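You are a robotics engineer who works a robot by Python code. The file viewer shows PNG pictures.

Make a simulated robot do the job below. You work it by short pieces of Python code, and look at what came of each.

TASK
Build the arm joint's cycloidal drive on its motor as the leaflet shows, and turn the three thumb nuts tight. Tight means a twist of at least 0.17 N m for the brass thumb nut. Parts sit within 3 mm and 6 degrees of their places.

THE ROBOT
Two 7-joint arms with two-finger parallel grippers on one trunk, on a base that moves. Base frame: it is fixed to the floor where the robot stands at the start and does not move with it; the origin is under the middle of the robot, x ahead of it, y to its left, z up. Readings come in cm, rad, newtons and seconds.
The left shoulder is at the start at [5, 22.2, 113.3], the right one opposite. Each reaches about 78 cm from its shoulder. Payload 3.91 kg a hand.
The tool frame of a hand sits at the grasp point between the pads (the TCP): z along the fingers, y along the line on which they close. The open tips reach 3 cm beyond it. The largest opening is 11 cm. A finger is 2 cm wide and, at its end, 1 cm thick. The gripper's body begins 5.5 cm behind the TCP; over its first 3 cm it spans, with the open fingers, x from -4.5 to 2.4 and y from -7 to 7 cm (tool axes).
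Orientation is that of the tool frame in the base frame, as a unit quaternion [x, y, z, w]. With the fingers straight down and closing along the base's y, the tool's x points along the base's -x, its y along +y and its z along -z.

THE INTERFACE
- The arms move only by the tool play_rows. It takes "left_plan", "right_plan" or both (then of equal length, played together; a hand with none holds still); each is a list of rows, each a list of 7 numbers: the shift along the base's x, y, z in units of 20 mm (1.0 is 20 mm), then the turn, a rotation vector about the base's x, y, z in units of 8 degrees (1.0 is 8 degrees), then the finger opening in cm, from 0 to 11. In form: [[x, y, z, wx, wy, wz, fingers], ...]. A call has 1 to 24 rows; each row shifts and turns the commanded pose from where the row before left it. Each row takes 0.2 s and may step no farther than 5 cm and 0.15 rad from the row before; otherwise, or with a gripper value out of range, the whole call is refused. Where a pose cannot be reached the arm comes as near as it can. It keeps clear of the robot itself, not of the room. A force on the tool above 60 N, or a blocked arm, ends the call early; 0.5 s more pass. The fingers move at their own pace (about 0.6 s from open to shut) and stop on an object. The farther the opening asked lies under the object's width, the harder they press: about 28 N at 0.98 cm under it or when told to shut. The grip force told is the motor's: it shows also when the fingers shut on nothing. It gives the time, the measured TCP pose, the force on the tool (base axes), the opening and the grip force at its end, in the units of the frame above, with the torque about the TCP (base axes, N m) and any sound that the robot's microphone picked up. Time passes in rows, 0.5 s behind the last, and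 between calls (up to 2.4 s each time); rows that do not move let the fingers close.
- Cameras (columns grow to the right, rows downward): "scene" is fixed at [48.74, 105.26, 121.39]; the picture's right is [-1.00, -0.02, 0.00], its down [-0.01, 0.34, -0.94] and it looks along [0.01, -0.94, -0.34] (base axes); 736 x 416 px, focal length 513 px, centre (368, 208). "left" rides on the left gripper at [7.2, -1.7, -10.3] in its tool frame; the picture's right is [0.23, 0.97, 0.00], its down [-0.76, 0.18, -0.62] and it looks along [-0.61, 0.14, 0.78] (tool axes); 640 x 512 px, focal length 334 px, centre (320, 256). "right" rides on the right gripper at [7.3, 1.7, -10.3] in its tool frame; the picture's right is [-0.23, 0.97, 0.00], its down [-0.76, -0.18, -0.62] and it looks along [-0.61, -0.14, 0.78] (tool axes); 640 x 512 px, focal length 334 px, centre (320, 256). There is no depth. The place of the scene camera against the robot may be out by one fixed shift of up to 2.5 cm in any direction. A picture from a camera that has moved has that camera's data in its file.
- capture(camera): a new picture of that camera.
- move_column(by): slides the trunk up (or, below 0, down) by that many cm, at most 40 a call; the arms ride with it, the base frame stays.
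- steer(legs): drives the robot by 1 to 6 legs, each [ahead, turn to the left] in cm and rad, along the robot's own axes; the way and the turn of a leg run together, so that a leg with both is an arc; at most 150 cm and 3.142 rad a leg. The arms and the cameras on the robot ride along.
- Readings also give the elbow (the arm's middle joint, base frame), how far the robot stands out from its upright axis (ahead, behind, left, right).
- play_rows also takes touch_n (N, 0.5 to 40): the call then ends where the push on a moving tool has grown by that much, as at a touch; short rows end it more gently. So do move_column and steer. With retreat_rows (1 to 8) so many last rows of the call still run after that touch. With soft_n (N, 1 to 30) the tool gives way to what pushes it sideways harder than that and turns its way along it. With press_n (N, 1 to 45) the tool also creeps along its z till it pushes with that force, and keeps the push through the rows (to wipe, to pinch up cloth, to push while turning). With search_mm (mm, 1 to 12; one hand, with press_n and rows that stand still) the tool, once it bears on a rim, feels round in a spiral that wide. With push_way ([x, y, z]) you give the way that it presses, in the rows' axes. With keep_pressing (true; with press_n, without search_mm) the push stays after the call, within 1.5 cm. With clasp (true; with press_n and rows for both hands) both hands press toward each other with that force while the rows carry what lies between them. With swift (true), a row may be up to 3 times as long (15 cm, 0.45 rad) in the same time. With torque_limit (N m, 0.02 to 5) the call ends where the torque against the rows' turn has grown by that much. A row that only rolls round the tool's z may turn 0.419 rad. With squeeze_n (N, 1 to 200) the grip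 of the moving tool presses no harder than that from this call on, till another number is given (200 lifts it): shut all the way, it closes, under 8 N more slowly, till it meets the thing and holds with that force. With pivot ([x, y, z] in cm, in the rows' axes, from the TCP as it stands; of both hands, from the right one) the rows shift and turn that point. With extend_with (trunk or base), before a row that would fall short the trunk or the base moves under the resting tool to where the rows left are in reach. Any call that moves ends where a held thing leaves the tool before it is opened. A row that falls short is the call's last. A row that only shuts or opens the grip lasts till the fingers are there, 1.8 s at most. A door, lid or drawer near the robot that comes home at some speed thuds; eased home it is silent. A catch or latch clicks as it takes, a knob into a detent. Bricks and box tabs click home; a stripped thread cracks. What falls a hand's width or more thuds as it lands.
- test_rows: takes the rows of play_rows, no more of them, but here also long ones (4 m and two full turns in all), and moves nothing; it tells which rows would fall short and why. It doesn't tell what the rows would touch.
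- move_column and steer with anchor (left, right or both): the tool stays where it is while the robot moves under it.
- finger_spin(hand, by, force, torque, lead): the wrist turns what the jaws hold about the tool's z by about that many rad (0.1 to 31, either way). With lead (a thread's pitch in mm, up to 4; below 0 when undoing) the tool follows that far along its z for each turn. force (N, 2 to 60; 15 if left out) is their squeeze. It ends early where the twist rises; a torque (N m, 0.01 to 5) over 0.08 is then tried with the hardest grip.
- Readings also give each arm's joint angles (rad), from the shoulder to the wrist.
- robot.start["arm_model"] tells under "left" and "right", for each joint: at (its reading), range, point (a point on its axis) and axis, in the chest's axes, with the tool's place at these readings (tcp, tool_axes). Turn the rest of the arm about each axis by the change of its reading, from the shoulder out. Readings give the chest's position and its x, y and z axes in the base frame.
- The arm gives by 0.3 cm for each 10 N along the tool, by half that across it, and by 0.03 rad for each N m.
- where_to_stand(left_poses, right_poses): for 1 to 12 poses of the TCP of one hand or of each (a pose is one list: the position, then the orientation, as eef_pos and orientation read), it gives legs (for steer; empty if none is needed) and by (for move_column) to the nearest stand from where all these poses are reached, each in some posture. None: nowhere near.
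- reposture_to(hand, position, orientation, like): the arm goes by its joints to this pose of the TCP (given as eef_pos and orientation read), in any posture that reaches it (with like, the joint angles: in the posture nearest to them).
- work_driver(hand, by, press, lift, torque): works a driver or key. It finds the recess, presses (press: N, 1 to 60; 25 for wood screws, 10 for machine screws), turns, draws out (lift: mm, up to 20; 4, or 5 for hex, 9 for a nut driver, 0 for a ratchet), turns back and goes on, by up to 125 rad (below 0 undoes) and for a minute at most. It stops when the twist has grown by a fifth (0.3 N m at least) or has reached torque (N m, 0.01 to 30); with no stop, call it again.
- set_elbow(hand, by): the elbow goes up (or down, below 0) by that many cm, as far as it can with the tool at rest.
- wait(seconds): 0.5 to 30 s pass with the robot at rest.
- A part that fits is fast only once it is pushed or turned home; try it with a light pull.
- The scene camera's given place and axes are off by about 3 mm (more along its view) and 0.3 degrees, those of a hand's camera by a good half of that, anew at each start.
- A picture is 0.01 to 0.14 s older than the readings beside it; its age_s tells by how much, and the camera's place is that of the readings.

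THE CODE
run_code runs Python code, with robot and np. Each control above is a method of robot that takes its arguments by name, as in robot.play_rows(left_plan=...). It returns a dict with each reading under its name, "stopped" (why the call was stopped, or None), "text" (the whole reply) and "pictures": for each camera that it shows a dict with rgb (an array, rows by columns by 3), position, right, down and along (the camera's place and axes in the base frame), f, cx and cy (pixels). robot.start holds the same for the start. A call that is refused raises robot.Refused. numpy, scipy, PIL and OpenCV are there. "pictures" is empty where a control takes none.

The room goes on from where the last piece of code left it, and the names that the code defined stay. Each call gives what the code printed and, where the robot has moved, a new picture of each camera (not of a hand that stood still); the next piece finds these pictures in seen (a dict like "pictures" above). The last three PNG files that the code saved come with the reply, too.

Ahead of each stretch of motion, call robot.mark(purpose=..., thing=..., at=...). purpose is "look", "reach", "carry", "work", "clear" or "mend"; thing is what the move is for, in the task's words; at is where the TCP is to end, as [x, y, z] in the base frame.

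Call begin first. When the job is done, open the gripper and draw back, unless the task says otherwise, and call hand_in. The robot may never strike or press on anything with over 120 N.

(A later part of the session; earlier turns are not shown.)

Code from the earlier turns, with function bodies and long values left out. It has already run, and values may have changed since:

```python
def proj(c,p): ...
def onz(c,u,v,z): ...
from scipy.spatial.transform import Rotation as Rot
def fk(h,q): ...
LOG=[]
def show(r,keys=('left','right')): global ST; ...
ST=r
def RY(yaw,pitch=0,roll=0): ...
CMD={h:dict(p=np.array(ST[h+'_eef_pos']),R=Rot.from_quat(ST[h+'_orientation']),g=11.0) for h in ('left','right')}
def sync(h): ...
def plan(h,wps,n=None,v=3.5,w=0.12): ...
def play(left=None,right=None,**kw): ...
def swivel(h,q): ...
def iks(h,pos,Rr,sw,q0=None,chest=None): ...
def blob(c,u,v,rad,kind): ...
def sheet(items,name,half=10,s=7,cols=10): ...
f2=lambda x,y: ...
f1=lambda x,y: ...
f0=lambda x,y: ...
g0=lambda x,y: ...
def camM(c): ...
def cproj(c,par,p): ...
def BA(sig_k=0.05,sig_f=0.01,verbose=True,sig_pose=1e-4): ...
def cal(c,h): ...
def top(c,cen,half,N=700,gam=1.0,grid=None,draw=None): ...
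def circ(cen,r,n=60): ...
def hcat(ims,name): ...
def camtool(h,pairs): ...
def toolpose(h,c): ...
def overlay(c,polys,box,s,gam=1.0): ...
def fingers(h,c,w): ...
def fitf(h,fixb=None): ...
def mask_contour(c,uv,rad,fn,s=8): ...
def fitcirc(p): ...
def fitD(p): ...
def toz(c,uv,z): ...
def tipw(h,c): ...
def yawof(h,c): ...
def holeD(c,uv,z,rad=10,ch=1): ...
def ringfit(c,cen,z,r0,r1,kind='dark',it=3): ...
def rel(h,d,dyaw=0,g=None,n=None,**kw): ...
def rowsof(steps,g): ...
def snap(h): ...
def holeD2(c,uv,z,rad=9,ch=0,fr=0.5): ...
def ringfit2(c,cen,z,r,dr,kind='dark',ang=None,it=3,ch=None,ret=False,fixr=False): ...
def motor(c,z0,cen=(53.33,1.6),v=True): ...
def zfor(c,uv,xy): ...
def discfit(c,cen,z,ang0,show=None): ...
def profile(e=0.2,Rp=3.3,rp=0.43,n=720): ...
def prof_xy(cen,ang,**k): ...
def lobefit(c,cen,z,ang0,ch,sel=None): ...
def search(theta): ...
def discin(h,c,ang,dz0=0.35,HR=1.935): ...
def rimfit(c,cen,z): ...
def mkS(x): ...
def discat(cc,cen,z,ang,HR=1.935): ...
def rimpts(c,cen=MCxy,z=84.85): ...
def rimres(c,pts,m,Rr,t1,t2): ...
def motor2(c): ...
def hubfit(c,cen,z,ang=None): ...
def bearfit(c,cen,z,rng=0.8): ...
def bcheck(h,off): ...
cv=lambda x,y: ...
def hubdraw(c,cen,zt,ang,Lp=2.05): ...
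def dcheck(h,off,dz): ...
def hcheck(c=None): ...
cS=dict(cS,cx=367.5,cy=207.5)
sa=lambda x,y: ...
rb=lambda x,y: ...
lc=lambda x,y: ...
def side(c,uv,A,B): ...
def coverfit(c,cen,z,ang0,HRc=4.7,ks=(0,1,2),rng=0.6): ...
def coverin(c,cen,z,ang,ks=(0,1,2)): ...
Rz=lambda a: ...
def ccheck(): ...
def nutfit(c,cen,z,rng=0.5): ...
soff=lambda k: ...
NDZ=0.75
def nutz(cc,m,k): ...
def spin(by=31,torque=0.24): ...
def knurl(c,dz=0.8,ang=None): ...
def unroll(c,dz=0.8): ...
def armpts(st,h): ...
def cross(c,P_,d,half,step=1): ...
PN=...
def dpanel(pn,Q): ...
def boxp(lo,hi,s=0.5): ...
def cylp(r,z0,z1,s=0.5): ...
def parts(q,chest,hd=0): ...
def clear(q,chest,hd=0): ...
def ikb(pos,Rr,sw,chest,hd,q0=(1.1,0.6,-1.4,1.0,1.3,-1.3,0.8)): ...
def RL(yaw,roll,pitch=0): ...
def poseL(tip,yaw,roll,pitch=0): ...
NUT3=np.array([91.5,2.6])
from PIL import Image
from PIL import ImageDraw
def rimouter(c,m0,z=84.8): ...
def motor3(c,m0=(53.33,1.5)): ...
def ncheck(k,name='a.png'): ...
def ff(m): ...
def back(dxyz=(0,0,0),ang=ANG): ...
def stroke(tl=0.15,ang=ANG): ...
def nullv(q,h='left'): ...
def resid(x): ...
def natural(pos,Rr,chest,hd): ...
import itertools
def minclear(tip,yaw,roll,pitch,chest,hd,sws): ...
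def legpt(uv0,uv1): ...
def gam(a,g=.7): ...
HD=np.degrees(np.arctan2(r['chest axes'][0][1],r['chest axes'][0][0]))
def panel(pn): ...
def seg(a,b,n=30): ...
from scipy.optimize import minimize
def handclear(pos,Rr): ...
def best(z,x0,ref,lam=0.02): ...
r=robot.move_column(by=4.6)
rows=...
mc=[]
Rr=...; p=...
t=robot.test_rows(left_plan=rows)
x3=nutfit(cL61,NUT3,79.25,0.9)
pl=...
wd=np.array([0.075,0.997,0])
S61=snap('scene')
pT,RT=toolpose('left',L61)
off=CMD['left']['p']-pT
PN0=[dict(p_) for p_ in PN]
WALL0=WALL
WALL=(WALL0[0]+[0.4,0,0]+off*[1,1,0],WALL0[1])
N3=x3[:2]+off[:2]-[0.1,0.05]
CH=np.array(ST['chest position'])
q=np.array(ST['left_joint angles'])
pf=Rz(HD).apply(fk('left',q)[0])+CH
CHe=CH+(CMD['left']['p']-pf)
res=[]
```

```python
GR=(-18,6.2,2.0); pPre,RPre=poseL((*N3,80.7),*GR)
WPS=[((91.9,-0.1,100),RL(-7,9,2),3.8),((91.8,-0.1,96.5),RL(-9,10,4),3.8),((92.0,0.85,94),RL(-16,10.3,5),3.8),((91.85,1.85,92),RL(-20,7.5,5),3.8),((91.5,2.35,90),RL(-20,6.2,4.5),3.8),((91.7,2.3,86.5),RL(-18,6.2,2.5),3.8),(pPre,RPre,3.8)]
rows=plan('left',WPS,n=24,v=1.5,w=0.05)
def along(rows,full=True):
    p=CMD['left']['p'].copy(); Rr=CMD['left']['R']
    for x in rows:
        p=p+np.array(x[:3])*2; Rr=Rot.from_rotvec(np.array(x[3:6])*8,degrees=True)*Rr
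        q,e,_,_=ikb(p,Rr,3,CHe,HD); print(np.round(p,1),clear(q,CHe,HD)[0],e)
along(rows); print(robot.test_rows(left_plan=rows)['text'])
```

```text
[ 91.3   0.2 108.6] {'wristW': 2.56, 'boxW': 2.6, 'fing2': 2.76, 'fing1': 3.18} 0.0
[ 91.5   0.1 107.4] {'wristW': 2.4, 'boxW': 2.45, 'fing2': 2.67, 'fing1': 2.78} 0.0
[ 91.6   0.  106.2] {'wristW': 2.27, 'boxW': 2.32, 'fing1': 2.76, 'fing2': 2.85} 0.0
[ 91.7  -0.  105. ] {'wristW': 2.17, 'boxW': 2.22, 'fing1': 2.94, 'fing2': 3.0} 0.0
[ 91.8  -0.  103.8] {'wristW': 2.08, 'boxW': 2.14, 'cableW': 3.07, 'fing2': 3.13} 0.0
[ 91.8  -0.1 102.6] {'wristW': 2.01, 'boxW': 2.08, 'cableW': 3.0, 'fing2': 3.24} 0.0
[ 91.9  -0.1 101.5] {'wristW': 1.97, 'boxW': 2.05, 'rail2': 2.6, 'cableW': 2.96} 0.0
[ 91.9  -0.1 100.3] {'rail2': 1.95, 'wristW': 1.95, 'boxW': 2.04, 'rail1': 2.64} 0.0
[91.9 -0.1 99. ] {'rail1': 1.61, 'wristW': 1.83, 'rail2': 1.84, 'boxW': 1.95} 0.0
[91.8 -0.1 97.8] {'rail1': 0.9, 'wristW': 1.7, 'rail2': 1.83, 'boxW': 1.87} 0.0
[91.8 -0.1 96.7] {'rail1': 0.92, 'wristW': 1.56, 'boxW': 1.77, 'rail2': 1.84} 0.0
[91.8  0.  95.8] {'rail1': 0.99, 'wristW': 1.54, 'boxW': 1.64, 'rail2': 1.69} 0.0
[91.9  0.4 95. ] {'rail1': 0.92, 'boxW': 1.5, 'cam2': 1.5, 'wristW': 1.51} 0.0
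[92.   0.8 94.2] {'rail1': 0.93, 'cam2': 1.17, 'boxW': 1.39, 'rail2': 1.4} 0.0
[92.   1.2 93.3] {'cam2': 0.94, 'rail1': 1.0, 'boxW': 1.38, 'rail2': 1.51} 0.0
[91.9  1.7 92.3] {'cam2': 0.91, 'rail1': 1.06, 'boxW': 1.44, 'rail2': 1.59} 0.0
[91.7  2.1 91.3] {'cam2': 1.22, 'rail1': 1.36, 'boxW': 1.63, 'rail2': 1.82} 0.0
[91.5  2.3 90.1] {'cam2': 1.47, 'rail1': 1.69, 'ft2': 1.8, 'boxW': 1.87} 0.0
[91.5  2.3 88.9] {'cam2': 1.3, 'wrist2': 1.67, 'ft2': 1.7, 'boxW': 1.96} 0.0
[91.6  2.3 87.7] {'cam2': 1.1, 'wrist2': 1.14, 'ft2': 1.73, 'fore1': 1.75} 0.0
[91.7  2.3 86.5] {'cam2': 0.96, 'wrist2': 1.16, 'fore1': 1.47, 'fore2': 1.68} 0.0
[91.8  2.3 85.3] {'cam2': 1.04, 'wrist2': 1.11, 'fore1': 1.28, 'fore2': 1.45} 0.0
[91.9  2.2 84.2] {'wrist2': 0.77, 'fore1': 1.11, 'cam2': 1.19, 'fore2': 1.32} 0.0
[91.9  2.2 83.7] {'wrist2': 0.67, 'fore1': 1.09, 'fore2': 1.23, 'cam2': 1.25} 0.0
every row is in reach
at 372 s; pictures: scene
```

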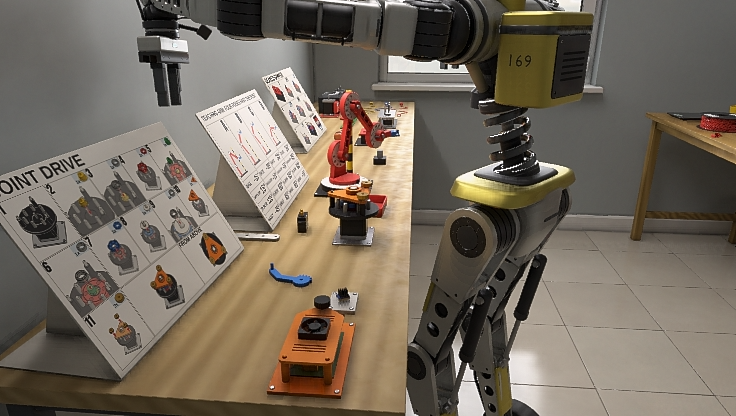

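```python
_q=[np.array(ST['left_joint angles'])]
def fullclear(pos,Rr,sw=3):
    q,e,_,_=ikb(pos,Rr,sw,CHe,HD,q0=_q[0]); _q[0]=q; return clear(q,CHe,HD)[0],e
for g_ in ((-18,6.2,2),(-18,5.5,2.5),(-18,5.7,3.2),(-18,6,4),(-15,5.7,3),(-21,5.7,3.5)):
    print(g_,[list(fullclear(*poseL((*N3,z),*g_))[0].items())[:2] for z in (80.7,79.6,78.55)])
print(np.linalg.norm(fk('left',_q[0])[2][5]-fk('left',_q[0])[0]))
def best2(z,x0,ref,lam=0.03):
    def f(x):
        c_,e=fullclear(np.r_[x[:2],z],RL(x[2],x[3],x[4])); v=np.array(list(c_.values()))
        return 0.15*np.log(np.exp(-np.minimum(v,1.8)/0.15).sum())+lam*(((x-ref)*[1,1,.15,.3,.3])**2).sum()
    s=minimize(f,x0,method='Nelder-Mead',options=dict(maxfev=90,xatol=.05,fatol=.01,initial_simplex=np.vstack([x0,x0+np.diag([.4,.4,3,1.5,1.5])]))); return s.x
x=np.array([91.9,2.3,-18,5.7,3.2]); ref=x.copy(); OPT={}
for z in (85.5,87.5,89.5,91.5,93,94.5,96,97.5,99):
    x=best2(z,x,ref); ref=0.4*ref+0.6*x; OPT[z]=x; print(z,np.round(x,1),fullclear(np.r_[x[:2],z],RL(*x[2:]))[0])
```

```text
(-18, 6.2, 2) [[('wrist2', 0.67), ('fore1', 1.09)], [('fore1', 0.97), ('wrist2', 1.01)], [('fore1', 0.91), ('fore2', 0.93)]]
(-18, 5.5, 2.5) [[('fore1', 0.92), ('wrist2', 1.0)], [('fore1', 0.81), ('cable1', 1.1)], [('fore1', 0.77), ('cable1', 1.15)]]
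(-18, 5.7, 3.2) [[('fore1', 0.98), ('wrist2', 1.06)], [('fore1', 0.93), ('cable1', 1.25)], [('fore1', 0.9), ('fore2', 1.19)]]
(-18, 6, 4) [[('fore1', 1.13), ('wrist2', 1.21)], [('fore1', 1.07), ('fore2', 1.29)], [('fore1', 1.09), ('fore2', 1.09)]]
(-15, 5.7, 3) [[('fore1', 0.94), ('cam2', 0.98)], [('fore1', 0.9), ('cam2', 1.09)], [('fore1', 0.86), ('cam2', 1.18)]]
(-21, 5.7, 3.5) [[('wrist2', 1.01), ('fore1', 1.03)], [('fore1', 0.98), ('fore2', 1.28)], [('fore1', 0.95), ('fore2', 1.12)]]
19.000013438680032
85.5 [ 91.1   2.6 -21.1   6.5  -0.1] {'fore1': 1.41, 'wrist2': 1.48, 'cam2': 1.79, 'ft2': 1.8}
87.5 [ 91.8   2.8 -20.6   6.4   0.9] {'fore1': 1.41, 'wrist2': 1.44, 'ft2': 1.71, 'cam2': 1.93}
89.5 [ 91.9   2.7 -20.3   6.1   1.8] {'ft2': 1.8, 'rail1': 1.81, 'boxW': 2.0, 'cam2': 2.01}
91.5 [ 92.3   2.2 -22.6   7.2   2.5] {'boxW': 1.49, 'rail1': 1.51, 'rail2': 1.57, 'cam2': 1.8}
93 [ 92.5   1.9 -21.4   8.    3. ] {'boxW': 1.2, 'rail2': 1.27, 'rail1': 1.28, 'cam2': 1.43}
94.5 [ 92.6   1.8 -18.1   8.2   3. ] {'boxW': 1.08, 'rail1': 1.13, 'rail2': 1.22, 'cam2': 1.44}
96 [ 92.8   1.5 -17.8   9.9   2.4] {'rail1': 1.12, 'boxW': 1.12, 'rail2': 1.25, 'wristW': 1.74}
97.5 [ 92.7   1.  -17.6   9.7   2. ] {'boxW': 1.14, 'rail1': 1.17, 'rail2': 1.25, 'wristW': 1.82}
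99 [92.3  0.5 -9.5 13.5  1.3] {'rail1': 1.8, 'boxW': 1.8, 'rail2': 1.82, 'wristW': 2.07}
at 372 s; pictures: none, as the robot has not moved
```

```python
def drawmodel(c,q,chest,box,s,name,extra=[]):
    out,p,Rm,pts,fa=parts(q,chest,HD); im=overlay(c,extra,box,s,.7); d=ImageDraw.Draw(im)
    from scipy.spatial import ConvexHull
    for k,Q in out.items():
        uv=(proj(c,Q)+.5-box[:2])*s; h=uv[ConvexHull(uv).vertices]; d.line([tuple(x) for x in np.vstack([h,h[:1]])],fill='cyan')
    im.save(name)
pl=[seg(pn['A']+pn['v']*pn['Lv']*.1,pn['A']+pn['v']*pn['Lv']) for pn in PN]+[seg(pn['A']+pn['v']*pn['Lv'],pn['A']+pn['v']*pn['Lv']+pn['u']*15) for pn in PN]
drawmodel(dict(cS,rgb=S61['rgb']),np.array(ST['left_joint angles']),CHe,(110,0,260,140),8,'a.png',pl)
```

```text
at 372 s; pictures: a.png
```

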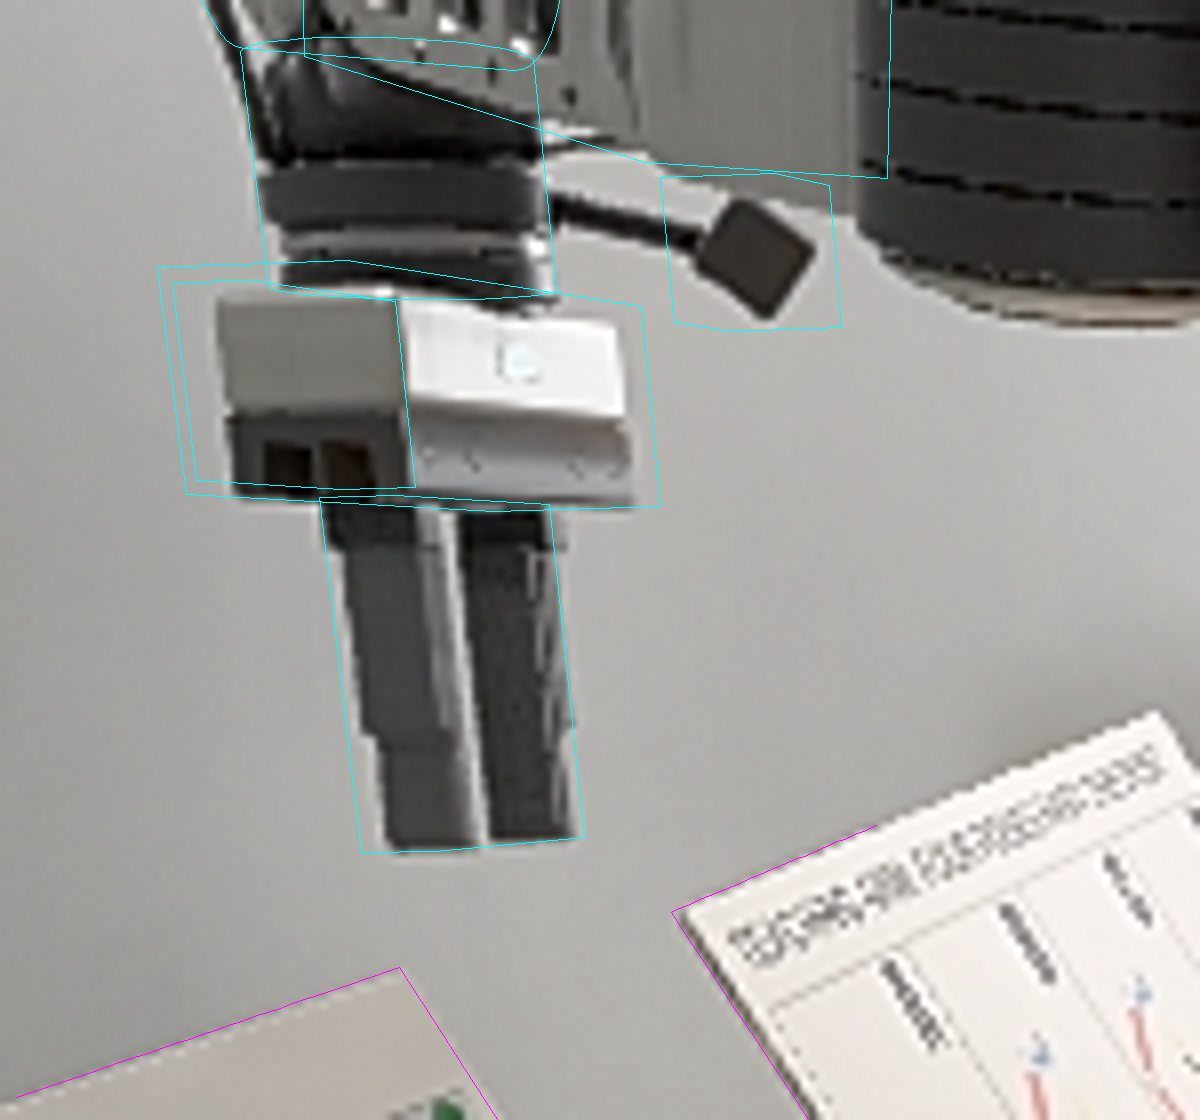

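```python
GR=(-19,6.1,2.5); pPre,RPre=poseL((*N3,81.3),*GR); print(pPre)
WPS=[((92.1,0.4,101.5),RL(-11,8.5,2),3.8),((92.5,0.75,99),RL(-15,9.5,2),3.8),((92.7,1.35,96),RL(-18,9.3,2.4),3.8),((92.6,1.75,94.5),RL(-19,8.4,3),3.8),((92.3,2.2,91.5),RL(-21,7.2,2.7),3.8),((91.9,2.6,88.5),RL(-20.5,6.2,2.3),3.8),((pPre[0],pPre[1]+0.2,pPre[2]),RPre,3.8)]
rows=plan('left',WPS,n=22,v=1.5,w=0.05)
p=CMD['left']['p'].copy(); Rr=CMD['left']['R']; mc=[]
for x in rows:
    p=p+np.array(x[:3])*2; Rr=Rot.from_rotvec(np.array(x[3:6])*8,degrees=True)*Rr; mc.append(list(fullclear(p,Rr)[0].items())[0])
print(mc)
if min(v for k,v in mc)>0.85:
    r=play(left=rows,touch_n=6); q=np.array(r['left_joint angles']); print(swivel('left',q),clear(q,CHe,HD))
    L62=snap('left'); cL62=cal(L62,'L'); x3=nutfit(cL62,N3,79.25,0.6); print('nut',x3,'tip',tipw('left',L62),yawof('left',L62))
    S62=snap('scene'); drawmodel(dict(cS,rgb=S62['rgb']),q,CHe,(110,50,260,190),8,'b.png',pl)
    overlay(cL62,[np.c_[circ(x3,x3[2]),np.full(60,79.25)],np.c_[circ(x3,1.23),np.full(60,79.25)]],(200,80,440,280),4,.8).save('a.png')
```

```text
[91.934  2.211 84.28 ]
[('wristW', 2.62), ('boxW', 2.51), ('boxW', 2.38), ('boxW', 2.24), ('boxW', 2.09), ('boxW', 1.93), ('boxW', 1.77), ('rail2', 1.53), ('rail2', 1.36), ('rail1', 0.95), ('rail1', 1.08), ('boxW', 1.11), ('rail2', 1.03), ('rail1', 1.09), ('rail1', 1.28), ('boxW', 1.55), ('cam2', 1.72), ('wrist2', 1.51), ('fore1', 1.3), ('fore1', 1.12), ('fore1', 1.01), ('fore1', 0.97)]
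t 383.0 stopped: None
left [91.94, 2.43, 84.28] rot [  6.117   2.395 -18.551] F [0.7, -0.1, -0.5] M [0.0, -0.01, 0.02] w 3.82 gf 0.0 el [69.38, 14.42, 114.61] q [1.22, 0.864, -1.656, 0.759, 1.581, -1.237, 0.353]
["left joints allow a turn about the tool's z of: [3.316, -2.618]", 'stops so far: 3']
14.441139895799042 ({'wrist2': 0.98, 'fore1': 1.02, 'cable1': 1.43, 'cam2': 1.5}, array([-36.884,  23.339]))
nut [ 91.959   2.616   0.317 141.   ] tip [91.97   2.713 81.474] [  5.944   2.515 -18.495]
at 383 s; pictures: scene, left, b.png, a.png
```

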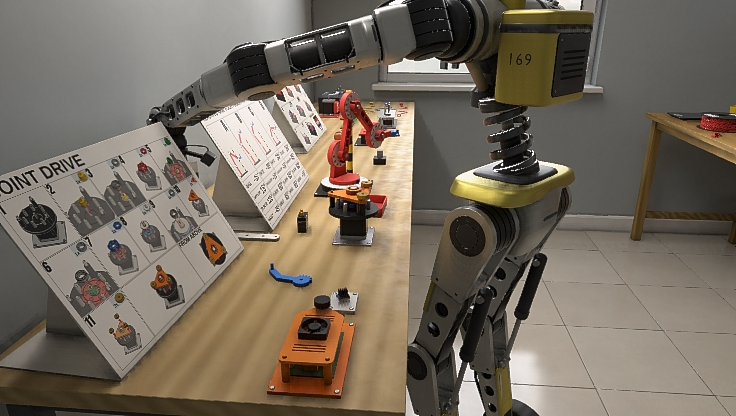

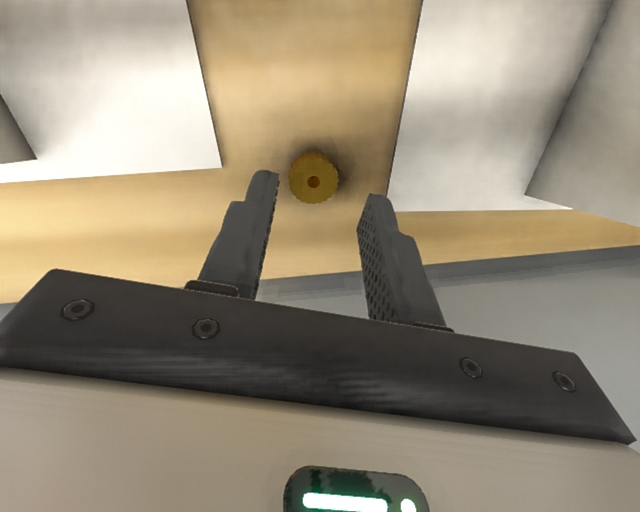

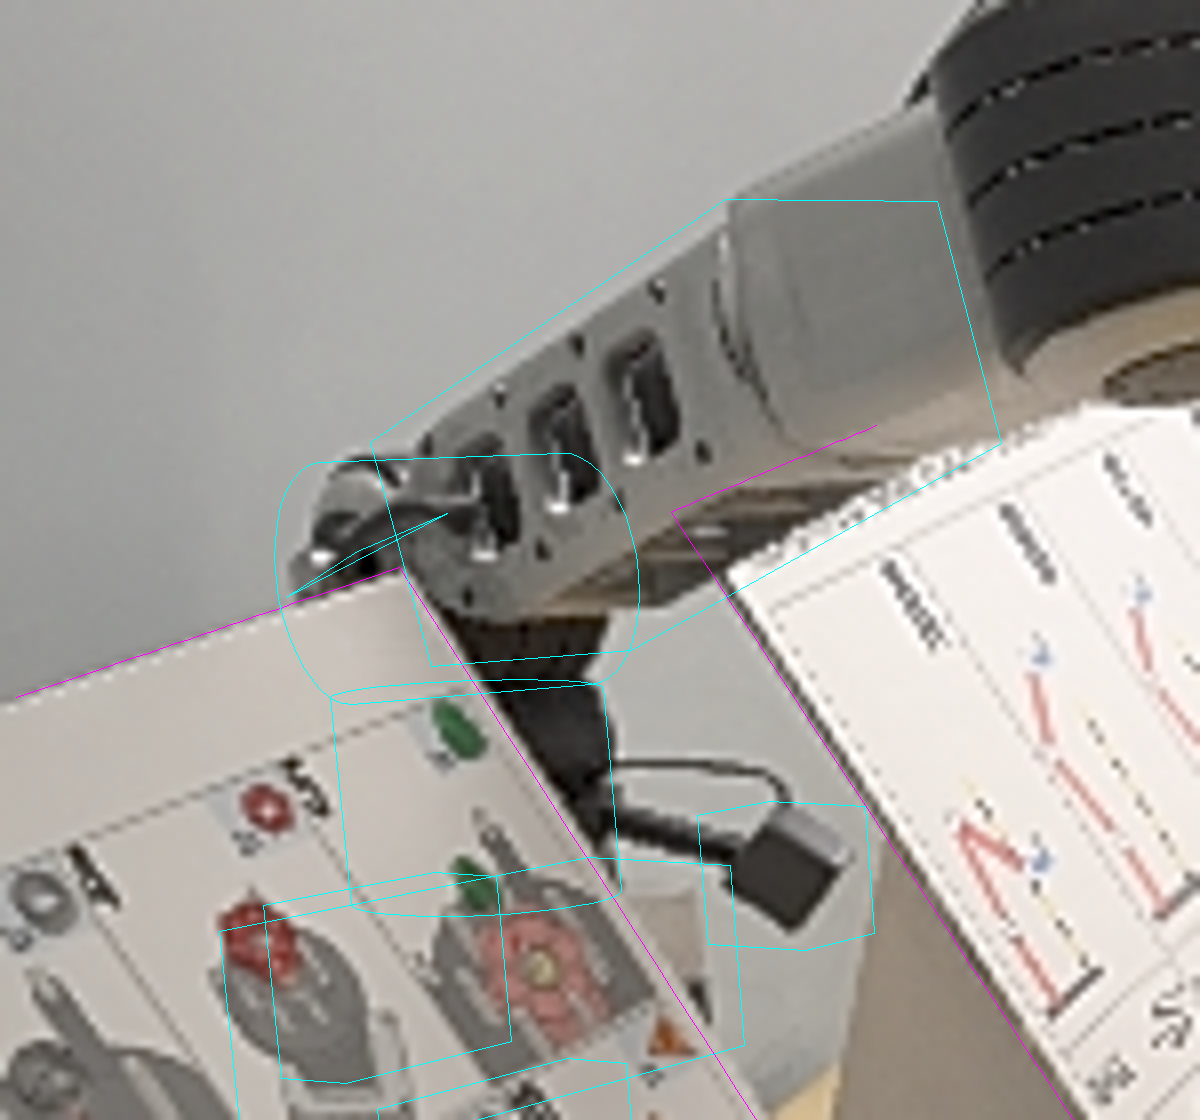

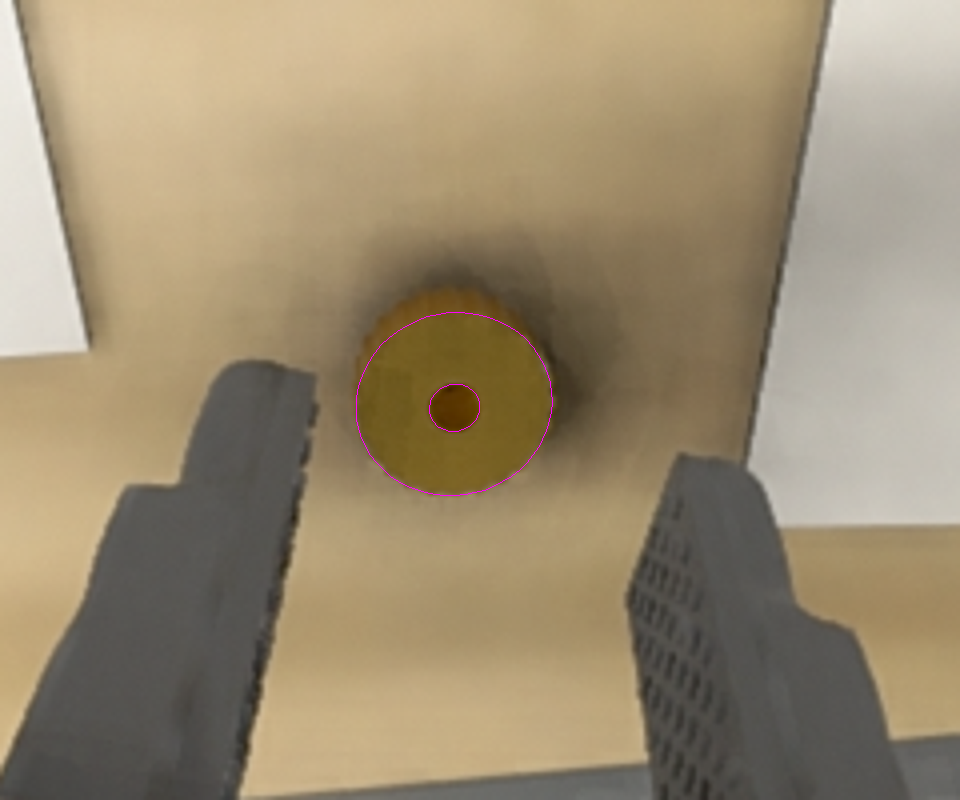

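```python
d=np.array([0.0,-0.07,-2.83]); print(fullclear(CMD['left']['p']+d,CMD['left']['R'],14))
r=play(left=rowsof([d*.3,d*.3,d*.25,d*.15],3.7),touch_n=4)
if not r['stopped']:
    r=play(left=[[0]*7])
L63=snap('left'); cL63=cal(L63,'L'); tp=tipw('left',L63); x=nutfit(cL63,tp,tp[2]+NDZ,0.5); print(x,tp,yawof('left',L63))
p,Rm=toolpose('left',L63); print('in tool',Rm.T@(np.r_[x[:2],tp[2]+NDZ]-p))
overlay(cL63,[np.c_[circ(x,x[2]),np.full(60,tp[2]+NDZ)],np.c_[circ(x,1.23),np.full(60,tp[2]+NDZ)]],(260,150,380,260),8,.8).save('a.png')
S63=snap('scene'); print('leaflet shift',np.abs(S63['rgb'][130:380,0:120].astype(int)-S61['rgb'][130:380,0:120]).mean())
```

```text
({'fore1': 0.93, 'fore2': 1.11, 'cable1': 1.33, 'wrist2': 1.71}, np.float64(0.0))
t 384.6 stopped: None
left [92.01, 2.38, 81.52] rot [  5.97    2.597 -18.431] F [-0.1, 0.1, 0.2] M [0.01, -0.02, 0.0] w 3.71 gf 0.1 el [69.3, 12.82, 112.69] q [1.154, 0.794, -1.635, 0.637, 1.595, -1.192, 0.3]
["left joints allow a turn about the tool's z of: [3.316, -2.618]", 'stops so far: 3']
t 385.1 stopped: None
left [92.02, 2.38, 81.52] rot [  5.97    2.597 -18.431] F [0.6, 0.2, 0.1] M [-0.04, -0.01, 0.03] w 2.39 gf 27.5 el [69.3, 12.82, 112.69] q [1.154, 0.794, -1.635, 0.637, 1.595, -1.192, 0.3]
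["left joints allow a turn about the tool's z of: [3.316, -2.618]", 'stops so far: 3']
[ 91.853   2.463   0.317 139.   ] [91.83   2.543 78.594] [  5.884   2.487 -18.298]
in tool [-0.032 -0.079  2.206]
leaflet shift 3.8375777777777778
at 385 s; pictures: scene, left, a.png
```

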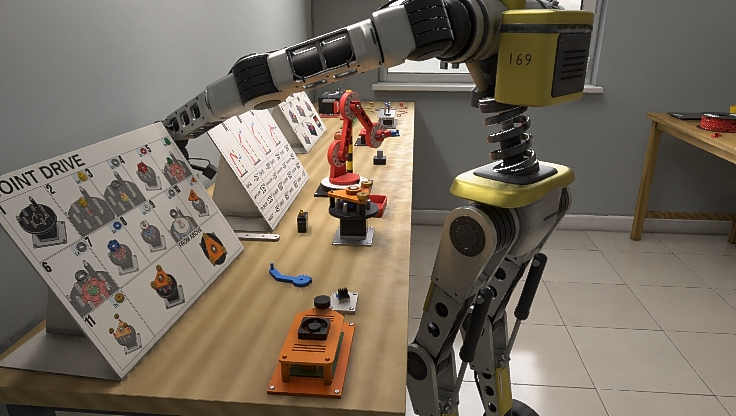

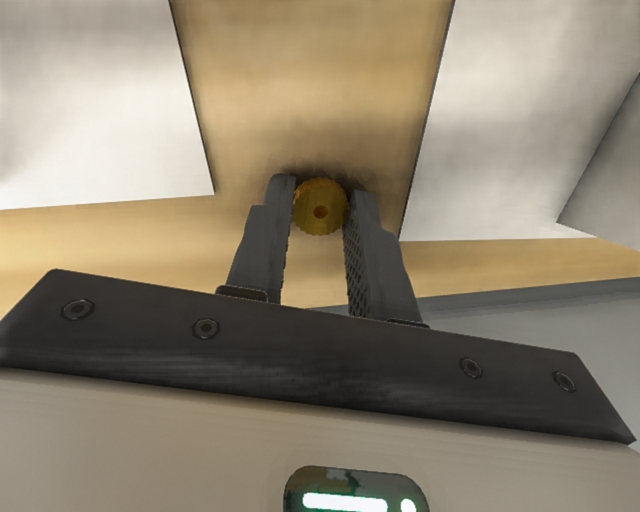

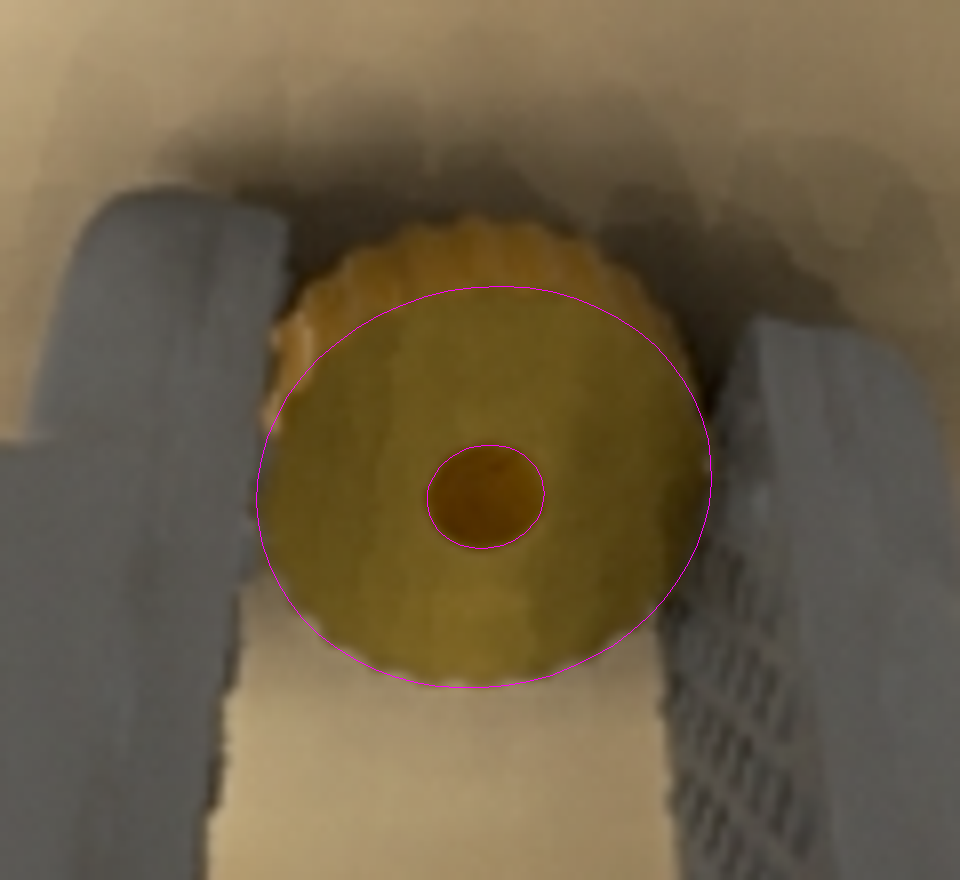

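```python
def longrow(p0,R0,p1,R1,g=0): return [float(x) for x in (*((np.array(p1)-p0)/2),*((R1*R0.inv()).as_rotvec(degrees=True)/8),g)]
seq=[((92.6,1.75,94.5),RL(-19,8.4,3)),((91.5,0.3,110),RL(-11,6,2)),((76,0,108),RL(-15,3,1)),((62,1,98),RY(-20)),((58.05,1.25,92),RY(-20)),((58.05,1.25,91.6),RY(-140)),((58.05,1.25,91.6),RY(-260)),((58.05,1.25,96),RY(-260))]
p0,R0=CMD['left']['p'],CMD['left']['R']; rows=[]
for p1,R1 in seq: rows.append(longrow(p0,R0,p1,R1)); p0,R0=np.array(p1),R1
print(robot.test_rows(left_plan=rows)['text'])
for sw in (-25,-10,0,10):
    for z in (91.6,93,96):
        q,e,el,s_=ikb((58.05,1.25,z),RY(-20),sw,CHe,HD,q0=(1.1,1.2,-1.3,2.3,1.2,-1.6,1.7)); print(sw,z,np.round(q,2),e,s_)
```

```text
left hand would fall short: row 8 (row 8: joint 4 at its end (1 is at the shoulder); short by 1.0 cm and 0.0 rad; the last pose is in reach with the trunk moved by -15.0 cm; with extend_with the robot looks for a place from which the rows are in reach)
-25 91.6 [-0.02  1.03 -0.33  2.47  0.97 -1.79  1.33] 0.0 -25.0
-25 93 [ 0.03  1.04 -0.32  2.48  1.02 -1.83  1.35] 0.13 -25.0
-25 96 [ 0.16  1.06 -0.33  2.48  1.17 -1.89  1.39] 0.92 -25.0
-10 91.6 [ 0.26  1.24 -0.69  2.47  1.06 -1.58  1.46] 0.0 -10.0
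-10 93 [ 0.31  1.25 -0.68  2.48  1.12 -1.61  1.47] 0.13 -10.0
-10 96 [ 0.47  1.28 -0.71  2.48  1.27 -1.66  1.48] 0.92 -10.0
0 91.6 [ 0.74  1.34 -1.21  2.47  1.1  -1.43  1.54] 0.0 0.0
0 93 [ 0.82  1.35 -1.23  2.48  1.16 -1.45  1.54] 0.13 0.0
0 96 [ 1.05  1.37 -1.34  2.48  1.32 -1.49  1.53] 0.92 0.2
10 91.6 [ 1.45  1.33 -1.96  2.47  1.14 -1.28  1.61] 0.0 10.0
10 93 [ 1.56  1.34 -2.02  2.48  1.2  -1.3   1.6 ] 0.13 10.1
10 96 [ 1.81  1.34 -2.15  2.48  1.36 -1.33  1.56] 0.92 10.4
at 385 s; pictures: scene
```

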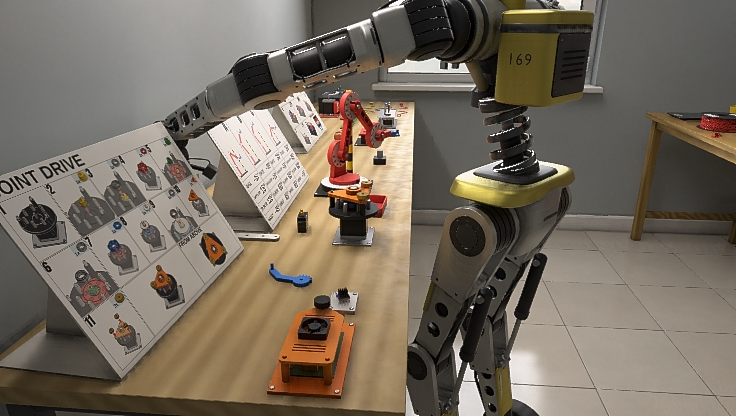

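```python
robot.mark(purpose='carry',thing='third brass thumb nut',at=[58.05,1.25,92.1])
CMD['left']['g']=0
UP=[(w[0],w[1],0) for w in WPS[::-1]]+[((91.6,0.2,106),RL(-11,7,2),0),((90.5,0.1,109.5),RL(-13,5,1.5),0)]
rows=plan('left',UP,n=22,v=1.5,w=0.05)
p=CMD['left']['p'].copy(); Rr=CMD['left']['R']; mc=[]
for x in rows:
    p=p+np.array(x[:3])*2; Rr=Rot.from_rotvec(np.array(x[3:6])*8,degrees=True)*Rr; mc.append(list(fullclear(p,Rr,10)[0].items())[0])
print(mc)
if min(v for k,v in mc)>0.85:
    r=play(left=rows)
    if not r['stopped'] and r['left_gripper_width']>2.2:
        r=play(left=plan('left',[((83,-1.5,110),RL(-20,2,0.5),0),((68,-6,103.5),RY(-30),0)],n=10))
        L64=snap('left'); cL64=cal(L64,'L'); overlay(cL64,[],(260,150,380,260),8,.8).save('a.png')
```

```text
[('fore1', 0.88), ('wrist2', 0.9), ('fore1', 1.09), ('fore1', 1.25), ('wrist2', 1.4), ('cam2', 1.76), ('boxW', 1.62), ('rail1', 1.37), ('rail1', 1.1), ('rail2', 1.03), ('boxW', 1.12), ('rail1', 1.04), ('rail1', 1.12), ('rail2', 1.4), ('boxW', 1.71), ('boxW', 1.88), ('boxW', 1.99), ('boxW', 2.11), ('boxW', 2.31), ('fing2', 2.17), ('fing2', 2.31), ('fing2', 2.58)]
t 390.2 stopped: stopped in row 20 (right hand): the arm was blocked; the commanded pose is now the measured one
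left [91.77, 0.21, 103.99] rot [  7.543   1.868 -10.807] F [0.8, -0.2, -0.7] M [0.04, 0.0, 0.01] w 2.39 gf 28.2 el [70.6, 16.81, 122.17] q [1.583, 0.97, -1.557, 1.009, 1.475, -1.698, 0.604]
["left joints allow a turn about the tool's z of: [3.491, -2.269]", 'the trunk leant on something, up to 41 N', 'hardest press of base, trunk or arm so far: 40 N', 'stops so far: 4', 'stopped in row 20 (right hand): the arm was blocked; the commanded pose is now the measured one']
at 390 s; hardest press of base, trunk or arm so far: 40 N; pictures: scene, right, left
```

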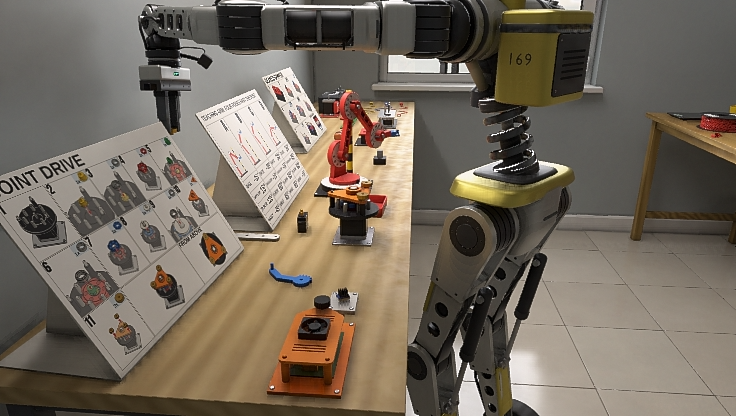

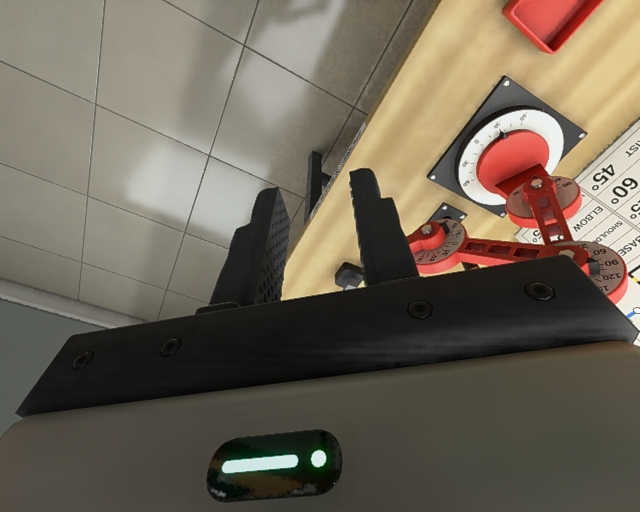

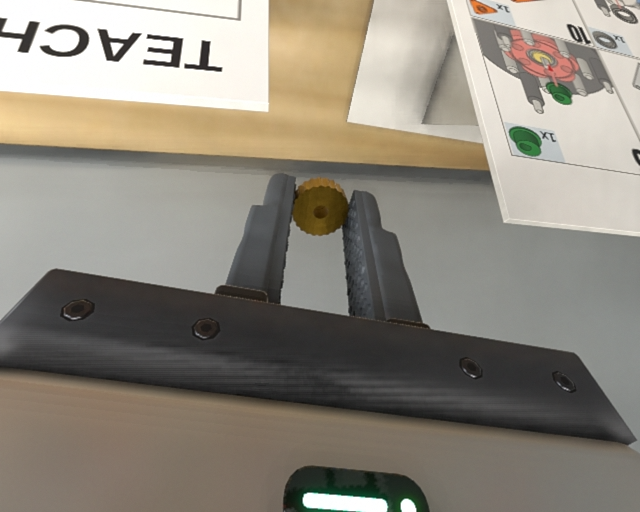

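```python
print(r['text']); sync('right')
for L in LOG[-8:]: print(L['clock'],L['chest position'],L['trunk travel left (down, up)'],L['robot x, y, heading'],L['right_eef_pos'],L['right_joint angles'])
S65=snap('scene')
hcat([overlay(dict(cS,rgb=k['rgb']),[],(380,150,600,416),3,.7) for k in (S61,S65)],'a.png')
d=np.abs(S65['rgb'].astype(int)-S61['rgb'].astype(int)).sum(2); Image.fromarray(np.clip(d*2,0,255).astype(np.uint8)).resize((1472,832)).save('b.png')
```

```text
clock: 390.2
left_eef_pos: [91.77, 0.21, 103.99]
left_orientation: [0.095, 0.993, 0.067, -0.01]
left_force: [0.8, -0.2, -0.7]
left_moment: [0.04, 0.0, 0.01]
left_gripper_width: 2.39
left_finger_force: 28.2
left_joint angles: [1.583, 0.97, -1.557, 1.009, 1.475, -1.698, 0.604]
left_elbow: [70.6, 16.81, 122.17]
right_eef_pos: [29.73, -32.38, 112.99]
right_orientation: [0.452, 0.892, 0.0, 0.0]
right_force: [0.1, 0.6, 0.0]
right_moment: [0.0, 0.01, 0.02]
right_gripper_width: 3.07
right_finger_force: 0.0
right_joint angles: [1.929, 0.995, -1.504, 2.382, -1.171, 1.677, -1.548]
right_elbow: [5.94, -48.73, 128.09]
left joints allow a turn about the tool's z of: [3.491, -2.269]
the trunk leant on something, up to 41 N
trunk travel left (down, up): [-46.0, 2.2]
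robot x, y, heading: [21.65, -0.0, -0.759]
stands out: [56.5, 29.3, 53.7, 52.1]
chest position: [21.97, -0.2, 121.83]
chest axes: [[0.7245, -0.6892, 0.0001], [0.6892, 0.7245, 0.0001], [-0.0001, 0.0, 1.0]]
hardest press of base, trunk or arm so far: 40 N
stops so far: 4
stopped in row 20 (right hand): the arm was blocked; the commanded pose is now the measured one
364.7 [21.88, 0.01, 119.29] [-43.4, 4.8] [21.97, 0.15, -0.263] [44.17, -24.88, 111.76] [1.953, 0.986, -1.482, 2.363, -1.133, 1.7, -1.548]
366.6 [21.9, 0.02, 119.29] [-43.5, 4.7] [21.65, -0.0, -0.757] [29.81, -32.52, 111.81] [1.951, 0.99, -1.482, 2.363, -1.133, 1.702, -1.55]
369.0 [21.77, -0.09, 121.48] [-46.0, 2.3] [21.65, -0.01, -0.759] [29.65, -32.54, 114.16] [1.958, 0.988, -1.48, 2.358, -1.124, 1.705, -1.552]
372.4 [21.78, -0.09, 121.53] [-46.0, 2.3] [21.65, -0.01, -0.759] [29.67, -32.54, 114.18] [1.958, 0.988, -1.48, 2.36, -1.126, 1.705, -1.552]
383.0 [21.97, -0.2, 121.8] [-46.0, 2.3] [21.65, -0.01, -0.759] [29.65, -32.54, 114.16] [1.955, 0.99, -1.487, 2.363, -1.134, 1.698, -1.552]
384.6 [21.98, -0.21, 121.8] [-46.0, 2.3] [21.65, -0.01, -0.759] [29.66, -32.54, 114.16] [1.955, 0.99, -1.487, 2.363, -1.134, 1.698, -1.552]
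385.1 [21.98, -0.21, 121.8] [-46.0, 2.3] [21.65, -0.01, -0.759] [29.66, -32.54, 114.16] [1.955, 0.99, -1.487, 2.363, -1.134, 1.698, -1.552]
390.2 [21.97, -0.2, 121.83] [-46.0, 2.2] [21.65, -0.0, -0.759] [29.73, -32.38, 112.99] [1.929, 0.995, -1.504, 2.382, -1.171, 1.677, -1.548]
at 390 s; hardest press of base, trunk or arm so far: 40 N; pictures: a.png, b.png
```

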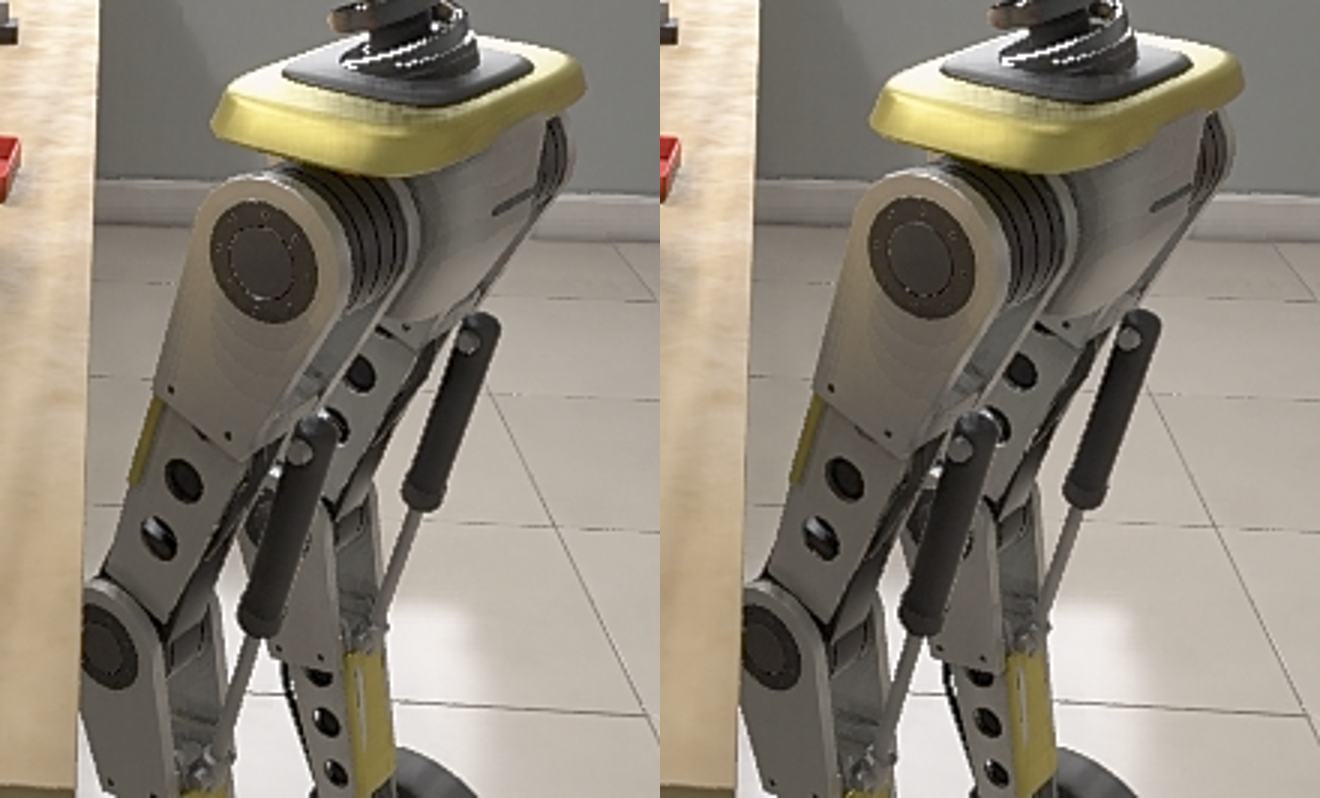

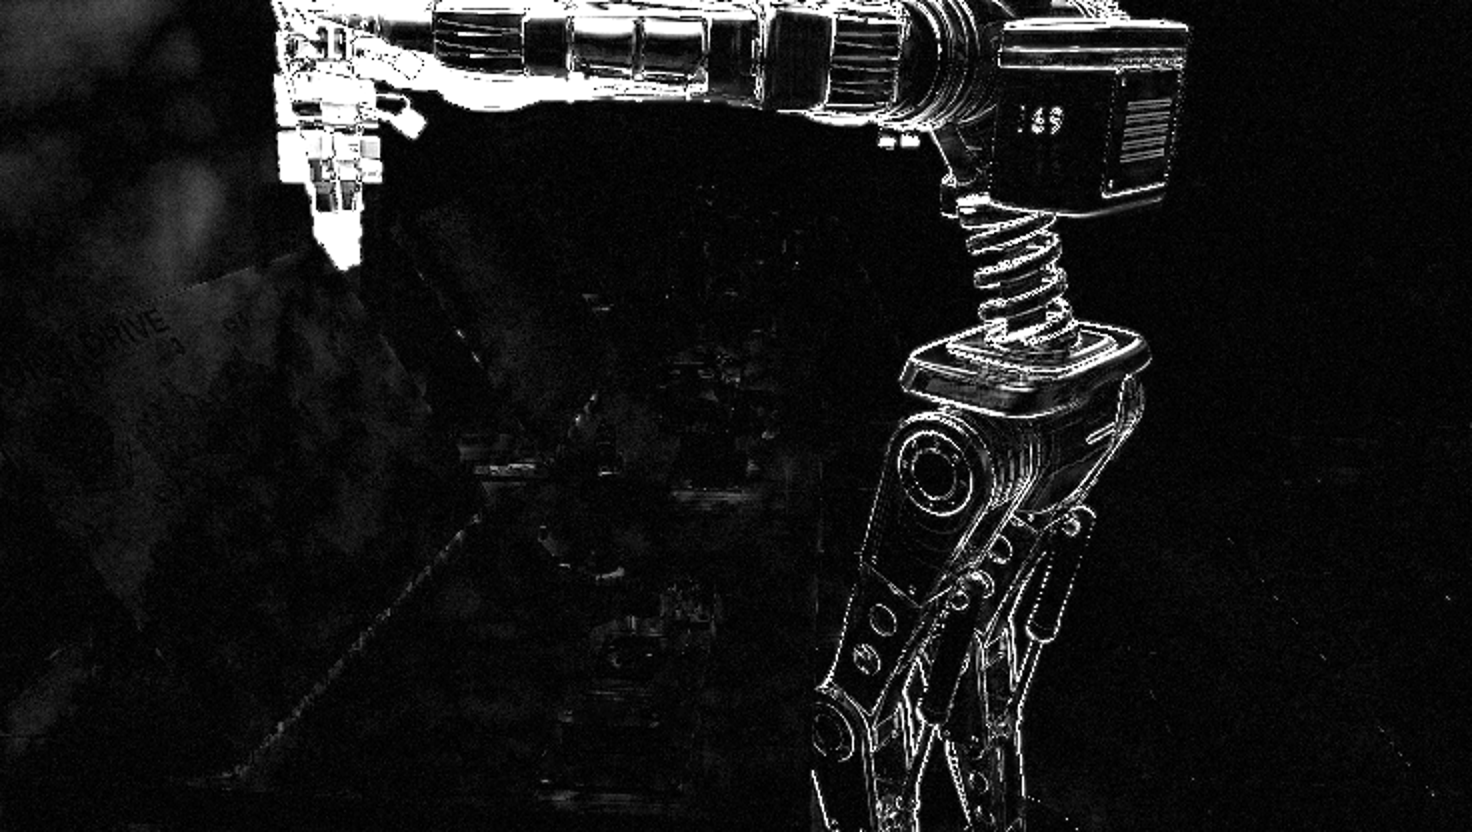

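```python
robot.mark(purpose='mend',thing='third brass thumb nut',at=[91.8,0.2,104.0])
r=robot.move_column(by=-3.3,anchor='left'); show(r); print(r['chest position'],r['trunk travel left (down, up)']); sync('left'); sync('right'); print([l for l in r['text'].split('\n') if not l.startswith(('left_','right_','chest','clock'))])
CHe=CHe+[0,0,r['chest position'][2]-121.6]
rows=plan('left',[((89.5,1.9,104),RL(-12,4,1.5),0),((84,2.8,103.8),RL(-14,1.5,0.5),0),((76,1,103),RY(-22),0),((69,-5,101.5),RY(-30),0)],n=12)
p=CMD['left']['p'].copy(); Rr=CMD['left']['R']
for x in rows:
    p=p+np.array(x[:3])*2; Rr=Rot.from_rotvec(np.array(x[3:6])*8,degrees=True)*Rr; print(np.round(p,1),fullclear(p,Rr,0),np.round(_q[0],2))
print(robot.test_rows(left_plan=rows)['text'])
```

```text
t 391.4 stopped: None
left [91.6, 0.19, 103.99] rot [  7.543   1.868 -10.807] F [0.0, -0.2, -0.1] M [-0.02, 0.0, 0.02] w 2.39 gf 27.5 el [70.51, 17.01, 119.9] q [1.644, 0.962, -1.545, 0.997, 1.47, -1.768, 0.592]
right [29.68, -32.37, 109.69] rot [  0.      0.    -53.745] F [0.2, 0.1, -0.1] M [0.02, 0.0, 0.02] w 3.07 gf 0.1 el [5.84, -48.28, 125.1] q [1.923, 0.995, -1.506, 2.384, -1.178, 1.676, -1.546]
[22.01, -0.08, 118.8] [-42.7, 5.5]
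['trunk travel left (down, up): [-42.7, 5.5]', 'robot x, y, heading: [21.65, -0.01, -0.759]', 'stands out: [56.5, 29.3, 53.7, 52.1]', 'hardest press of base, trunk or arm so far: 40 N', 'stops so far: 4']
[ 90.6   1.3 104. ] ({'fing2': 1.55, 'fing1': 1.79, 'boxW': 3.37, 'wristW': 3.58}, np.float64(0.0)) [ 1.71  1.05 -1.65  1.12  1.55 -1.72  0.63]
[ 88.5   2.2 104. ] ({'fing2': 0.26, 'fing1': 1.16, 'rail2': 4.8, 'rail1': 5.43}, np.float64(0.0)) [ 1.75  1.15 -1.68  1.28  1.59 -1.7   0.67]
[ 86.2   2.6 103.9] ({'fing2': 0.37, 'fing1': 1.41, 'rail2': 4.82, 'rail1': 5.35}, np.float64(0.0)) [ 1.78  1.22 -1.71  1.43  1.61 -1.68  0.73]
[ 83.8   2.8 103.8] ({'fing2': 1.07, 'fing1': 3.02, 'rail2': 5.23, 'box2': 5.43}, np.float64(0.0)) [ 1.82  1.29 -1.74  1.57  1.63 -1.66  0.79]
[ 81.5   2.6 103.6] ({'fing2': 3.03, 'fing1': 4.9, 'box2': 5.66, 'rail2': 6.31}, np.float64(0.0)) [ 1.84  1.33 -1.77  1.68  1.64 -1.65  0.82]
[ 79.1   2.  103.4] ({'fing2': 4.84, 'box2': 6.59, 'fing1': 6.86, 'rail2': 7.77}, np.float64(0.0)) [ 1.86  1.35 -1.78  1.79  1.64 -1.64  0.86]
[ 76.9   1.3 103.1] ({'fing2': 6.37, 'box2': 7.74, 'fing1': 8.76, 'rail2': 9.22}, np.float64(0.0)) [ 1.86  1.37 -1.78  1.88  1.65 -1.63  0.9 ]
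[ 74.9   0.5 102.8] ({'fing2': 7.56, 'box2': 8.78, 'rail2': 10.38, 'fing1': 10.55}, np.float64(0.0)) [ 1.83  1.37 -1.75  1.95  1.65 -1.62  0.94]
[ 73.   -0.7 102.5] ({'fing2': 8.39, 'box2': 9.75, 'rail2': 11.17, 'fing1': 12.4}, np.float64(0.0)) [ 1.78  1.35 -1.71  2.01  1.64 -1.61  0.98]
[ 71.2  -2.3 102.1] ({'fing2': 9.09, 'box2': 10.87, 'rail2': 11.58, 'fing1': 14.35}, np.float64(0.0)) [ 1.72  1.3  -1.66  2.05  1.64 -1.61  1.03]
[ 69.6  -4.2 101.7] ({'fing2': 10.0, 'box2': 11.91, 'rail2': 12.01, 'ft2': 16.0}, np.float64(0.0)) [ 1.67  1.24 -1.62  2.07  1.63 -1.6   1.08]
[ 69.   -5.  101.5] ({'fing2': 10.35, 'rail2': 12.25, 'box2': 12.28, 'ft2': 16.39}, np.float64(0.0)) [ 1.66  1.22 -1.6   2.08  1.62 -1.6   1.1 ]
every row is in reach
at 391 s; hardest press of base, trunk or arm so far: 40 N; pictures: scene, right
```

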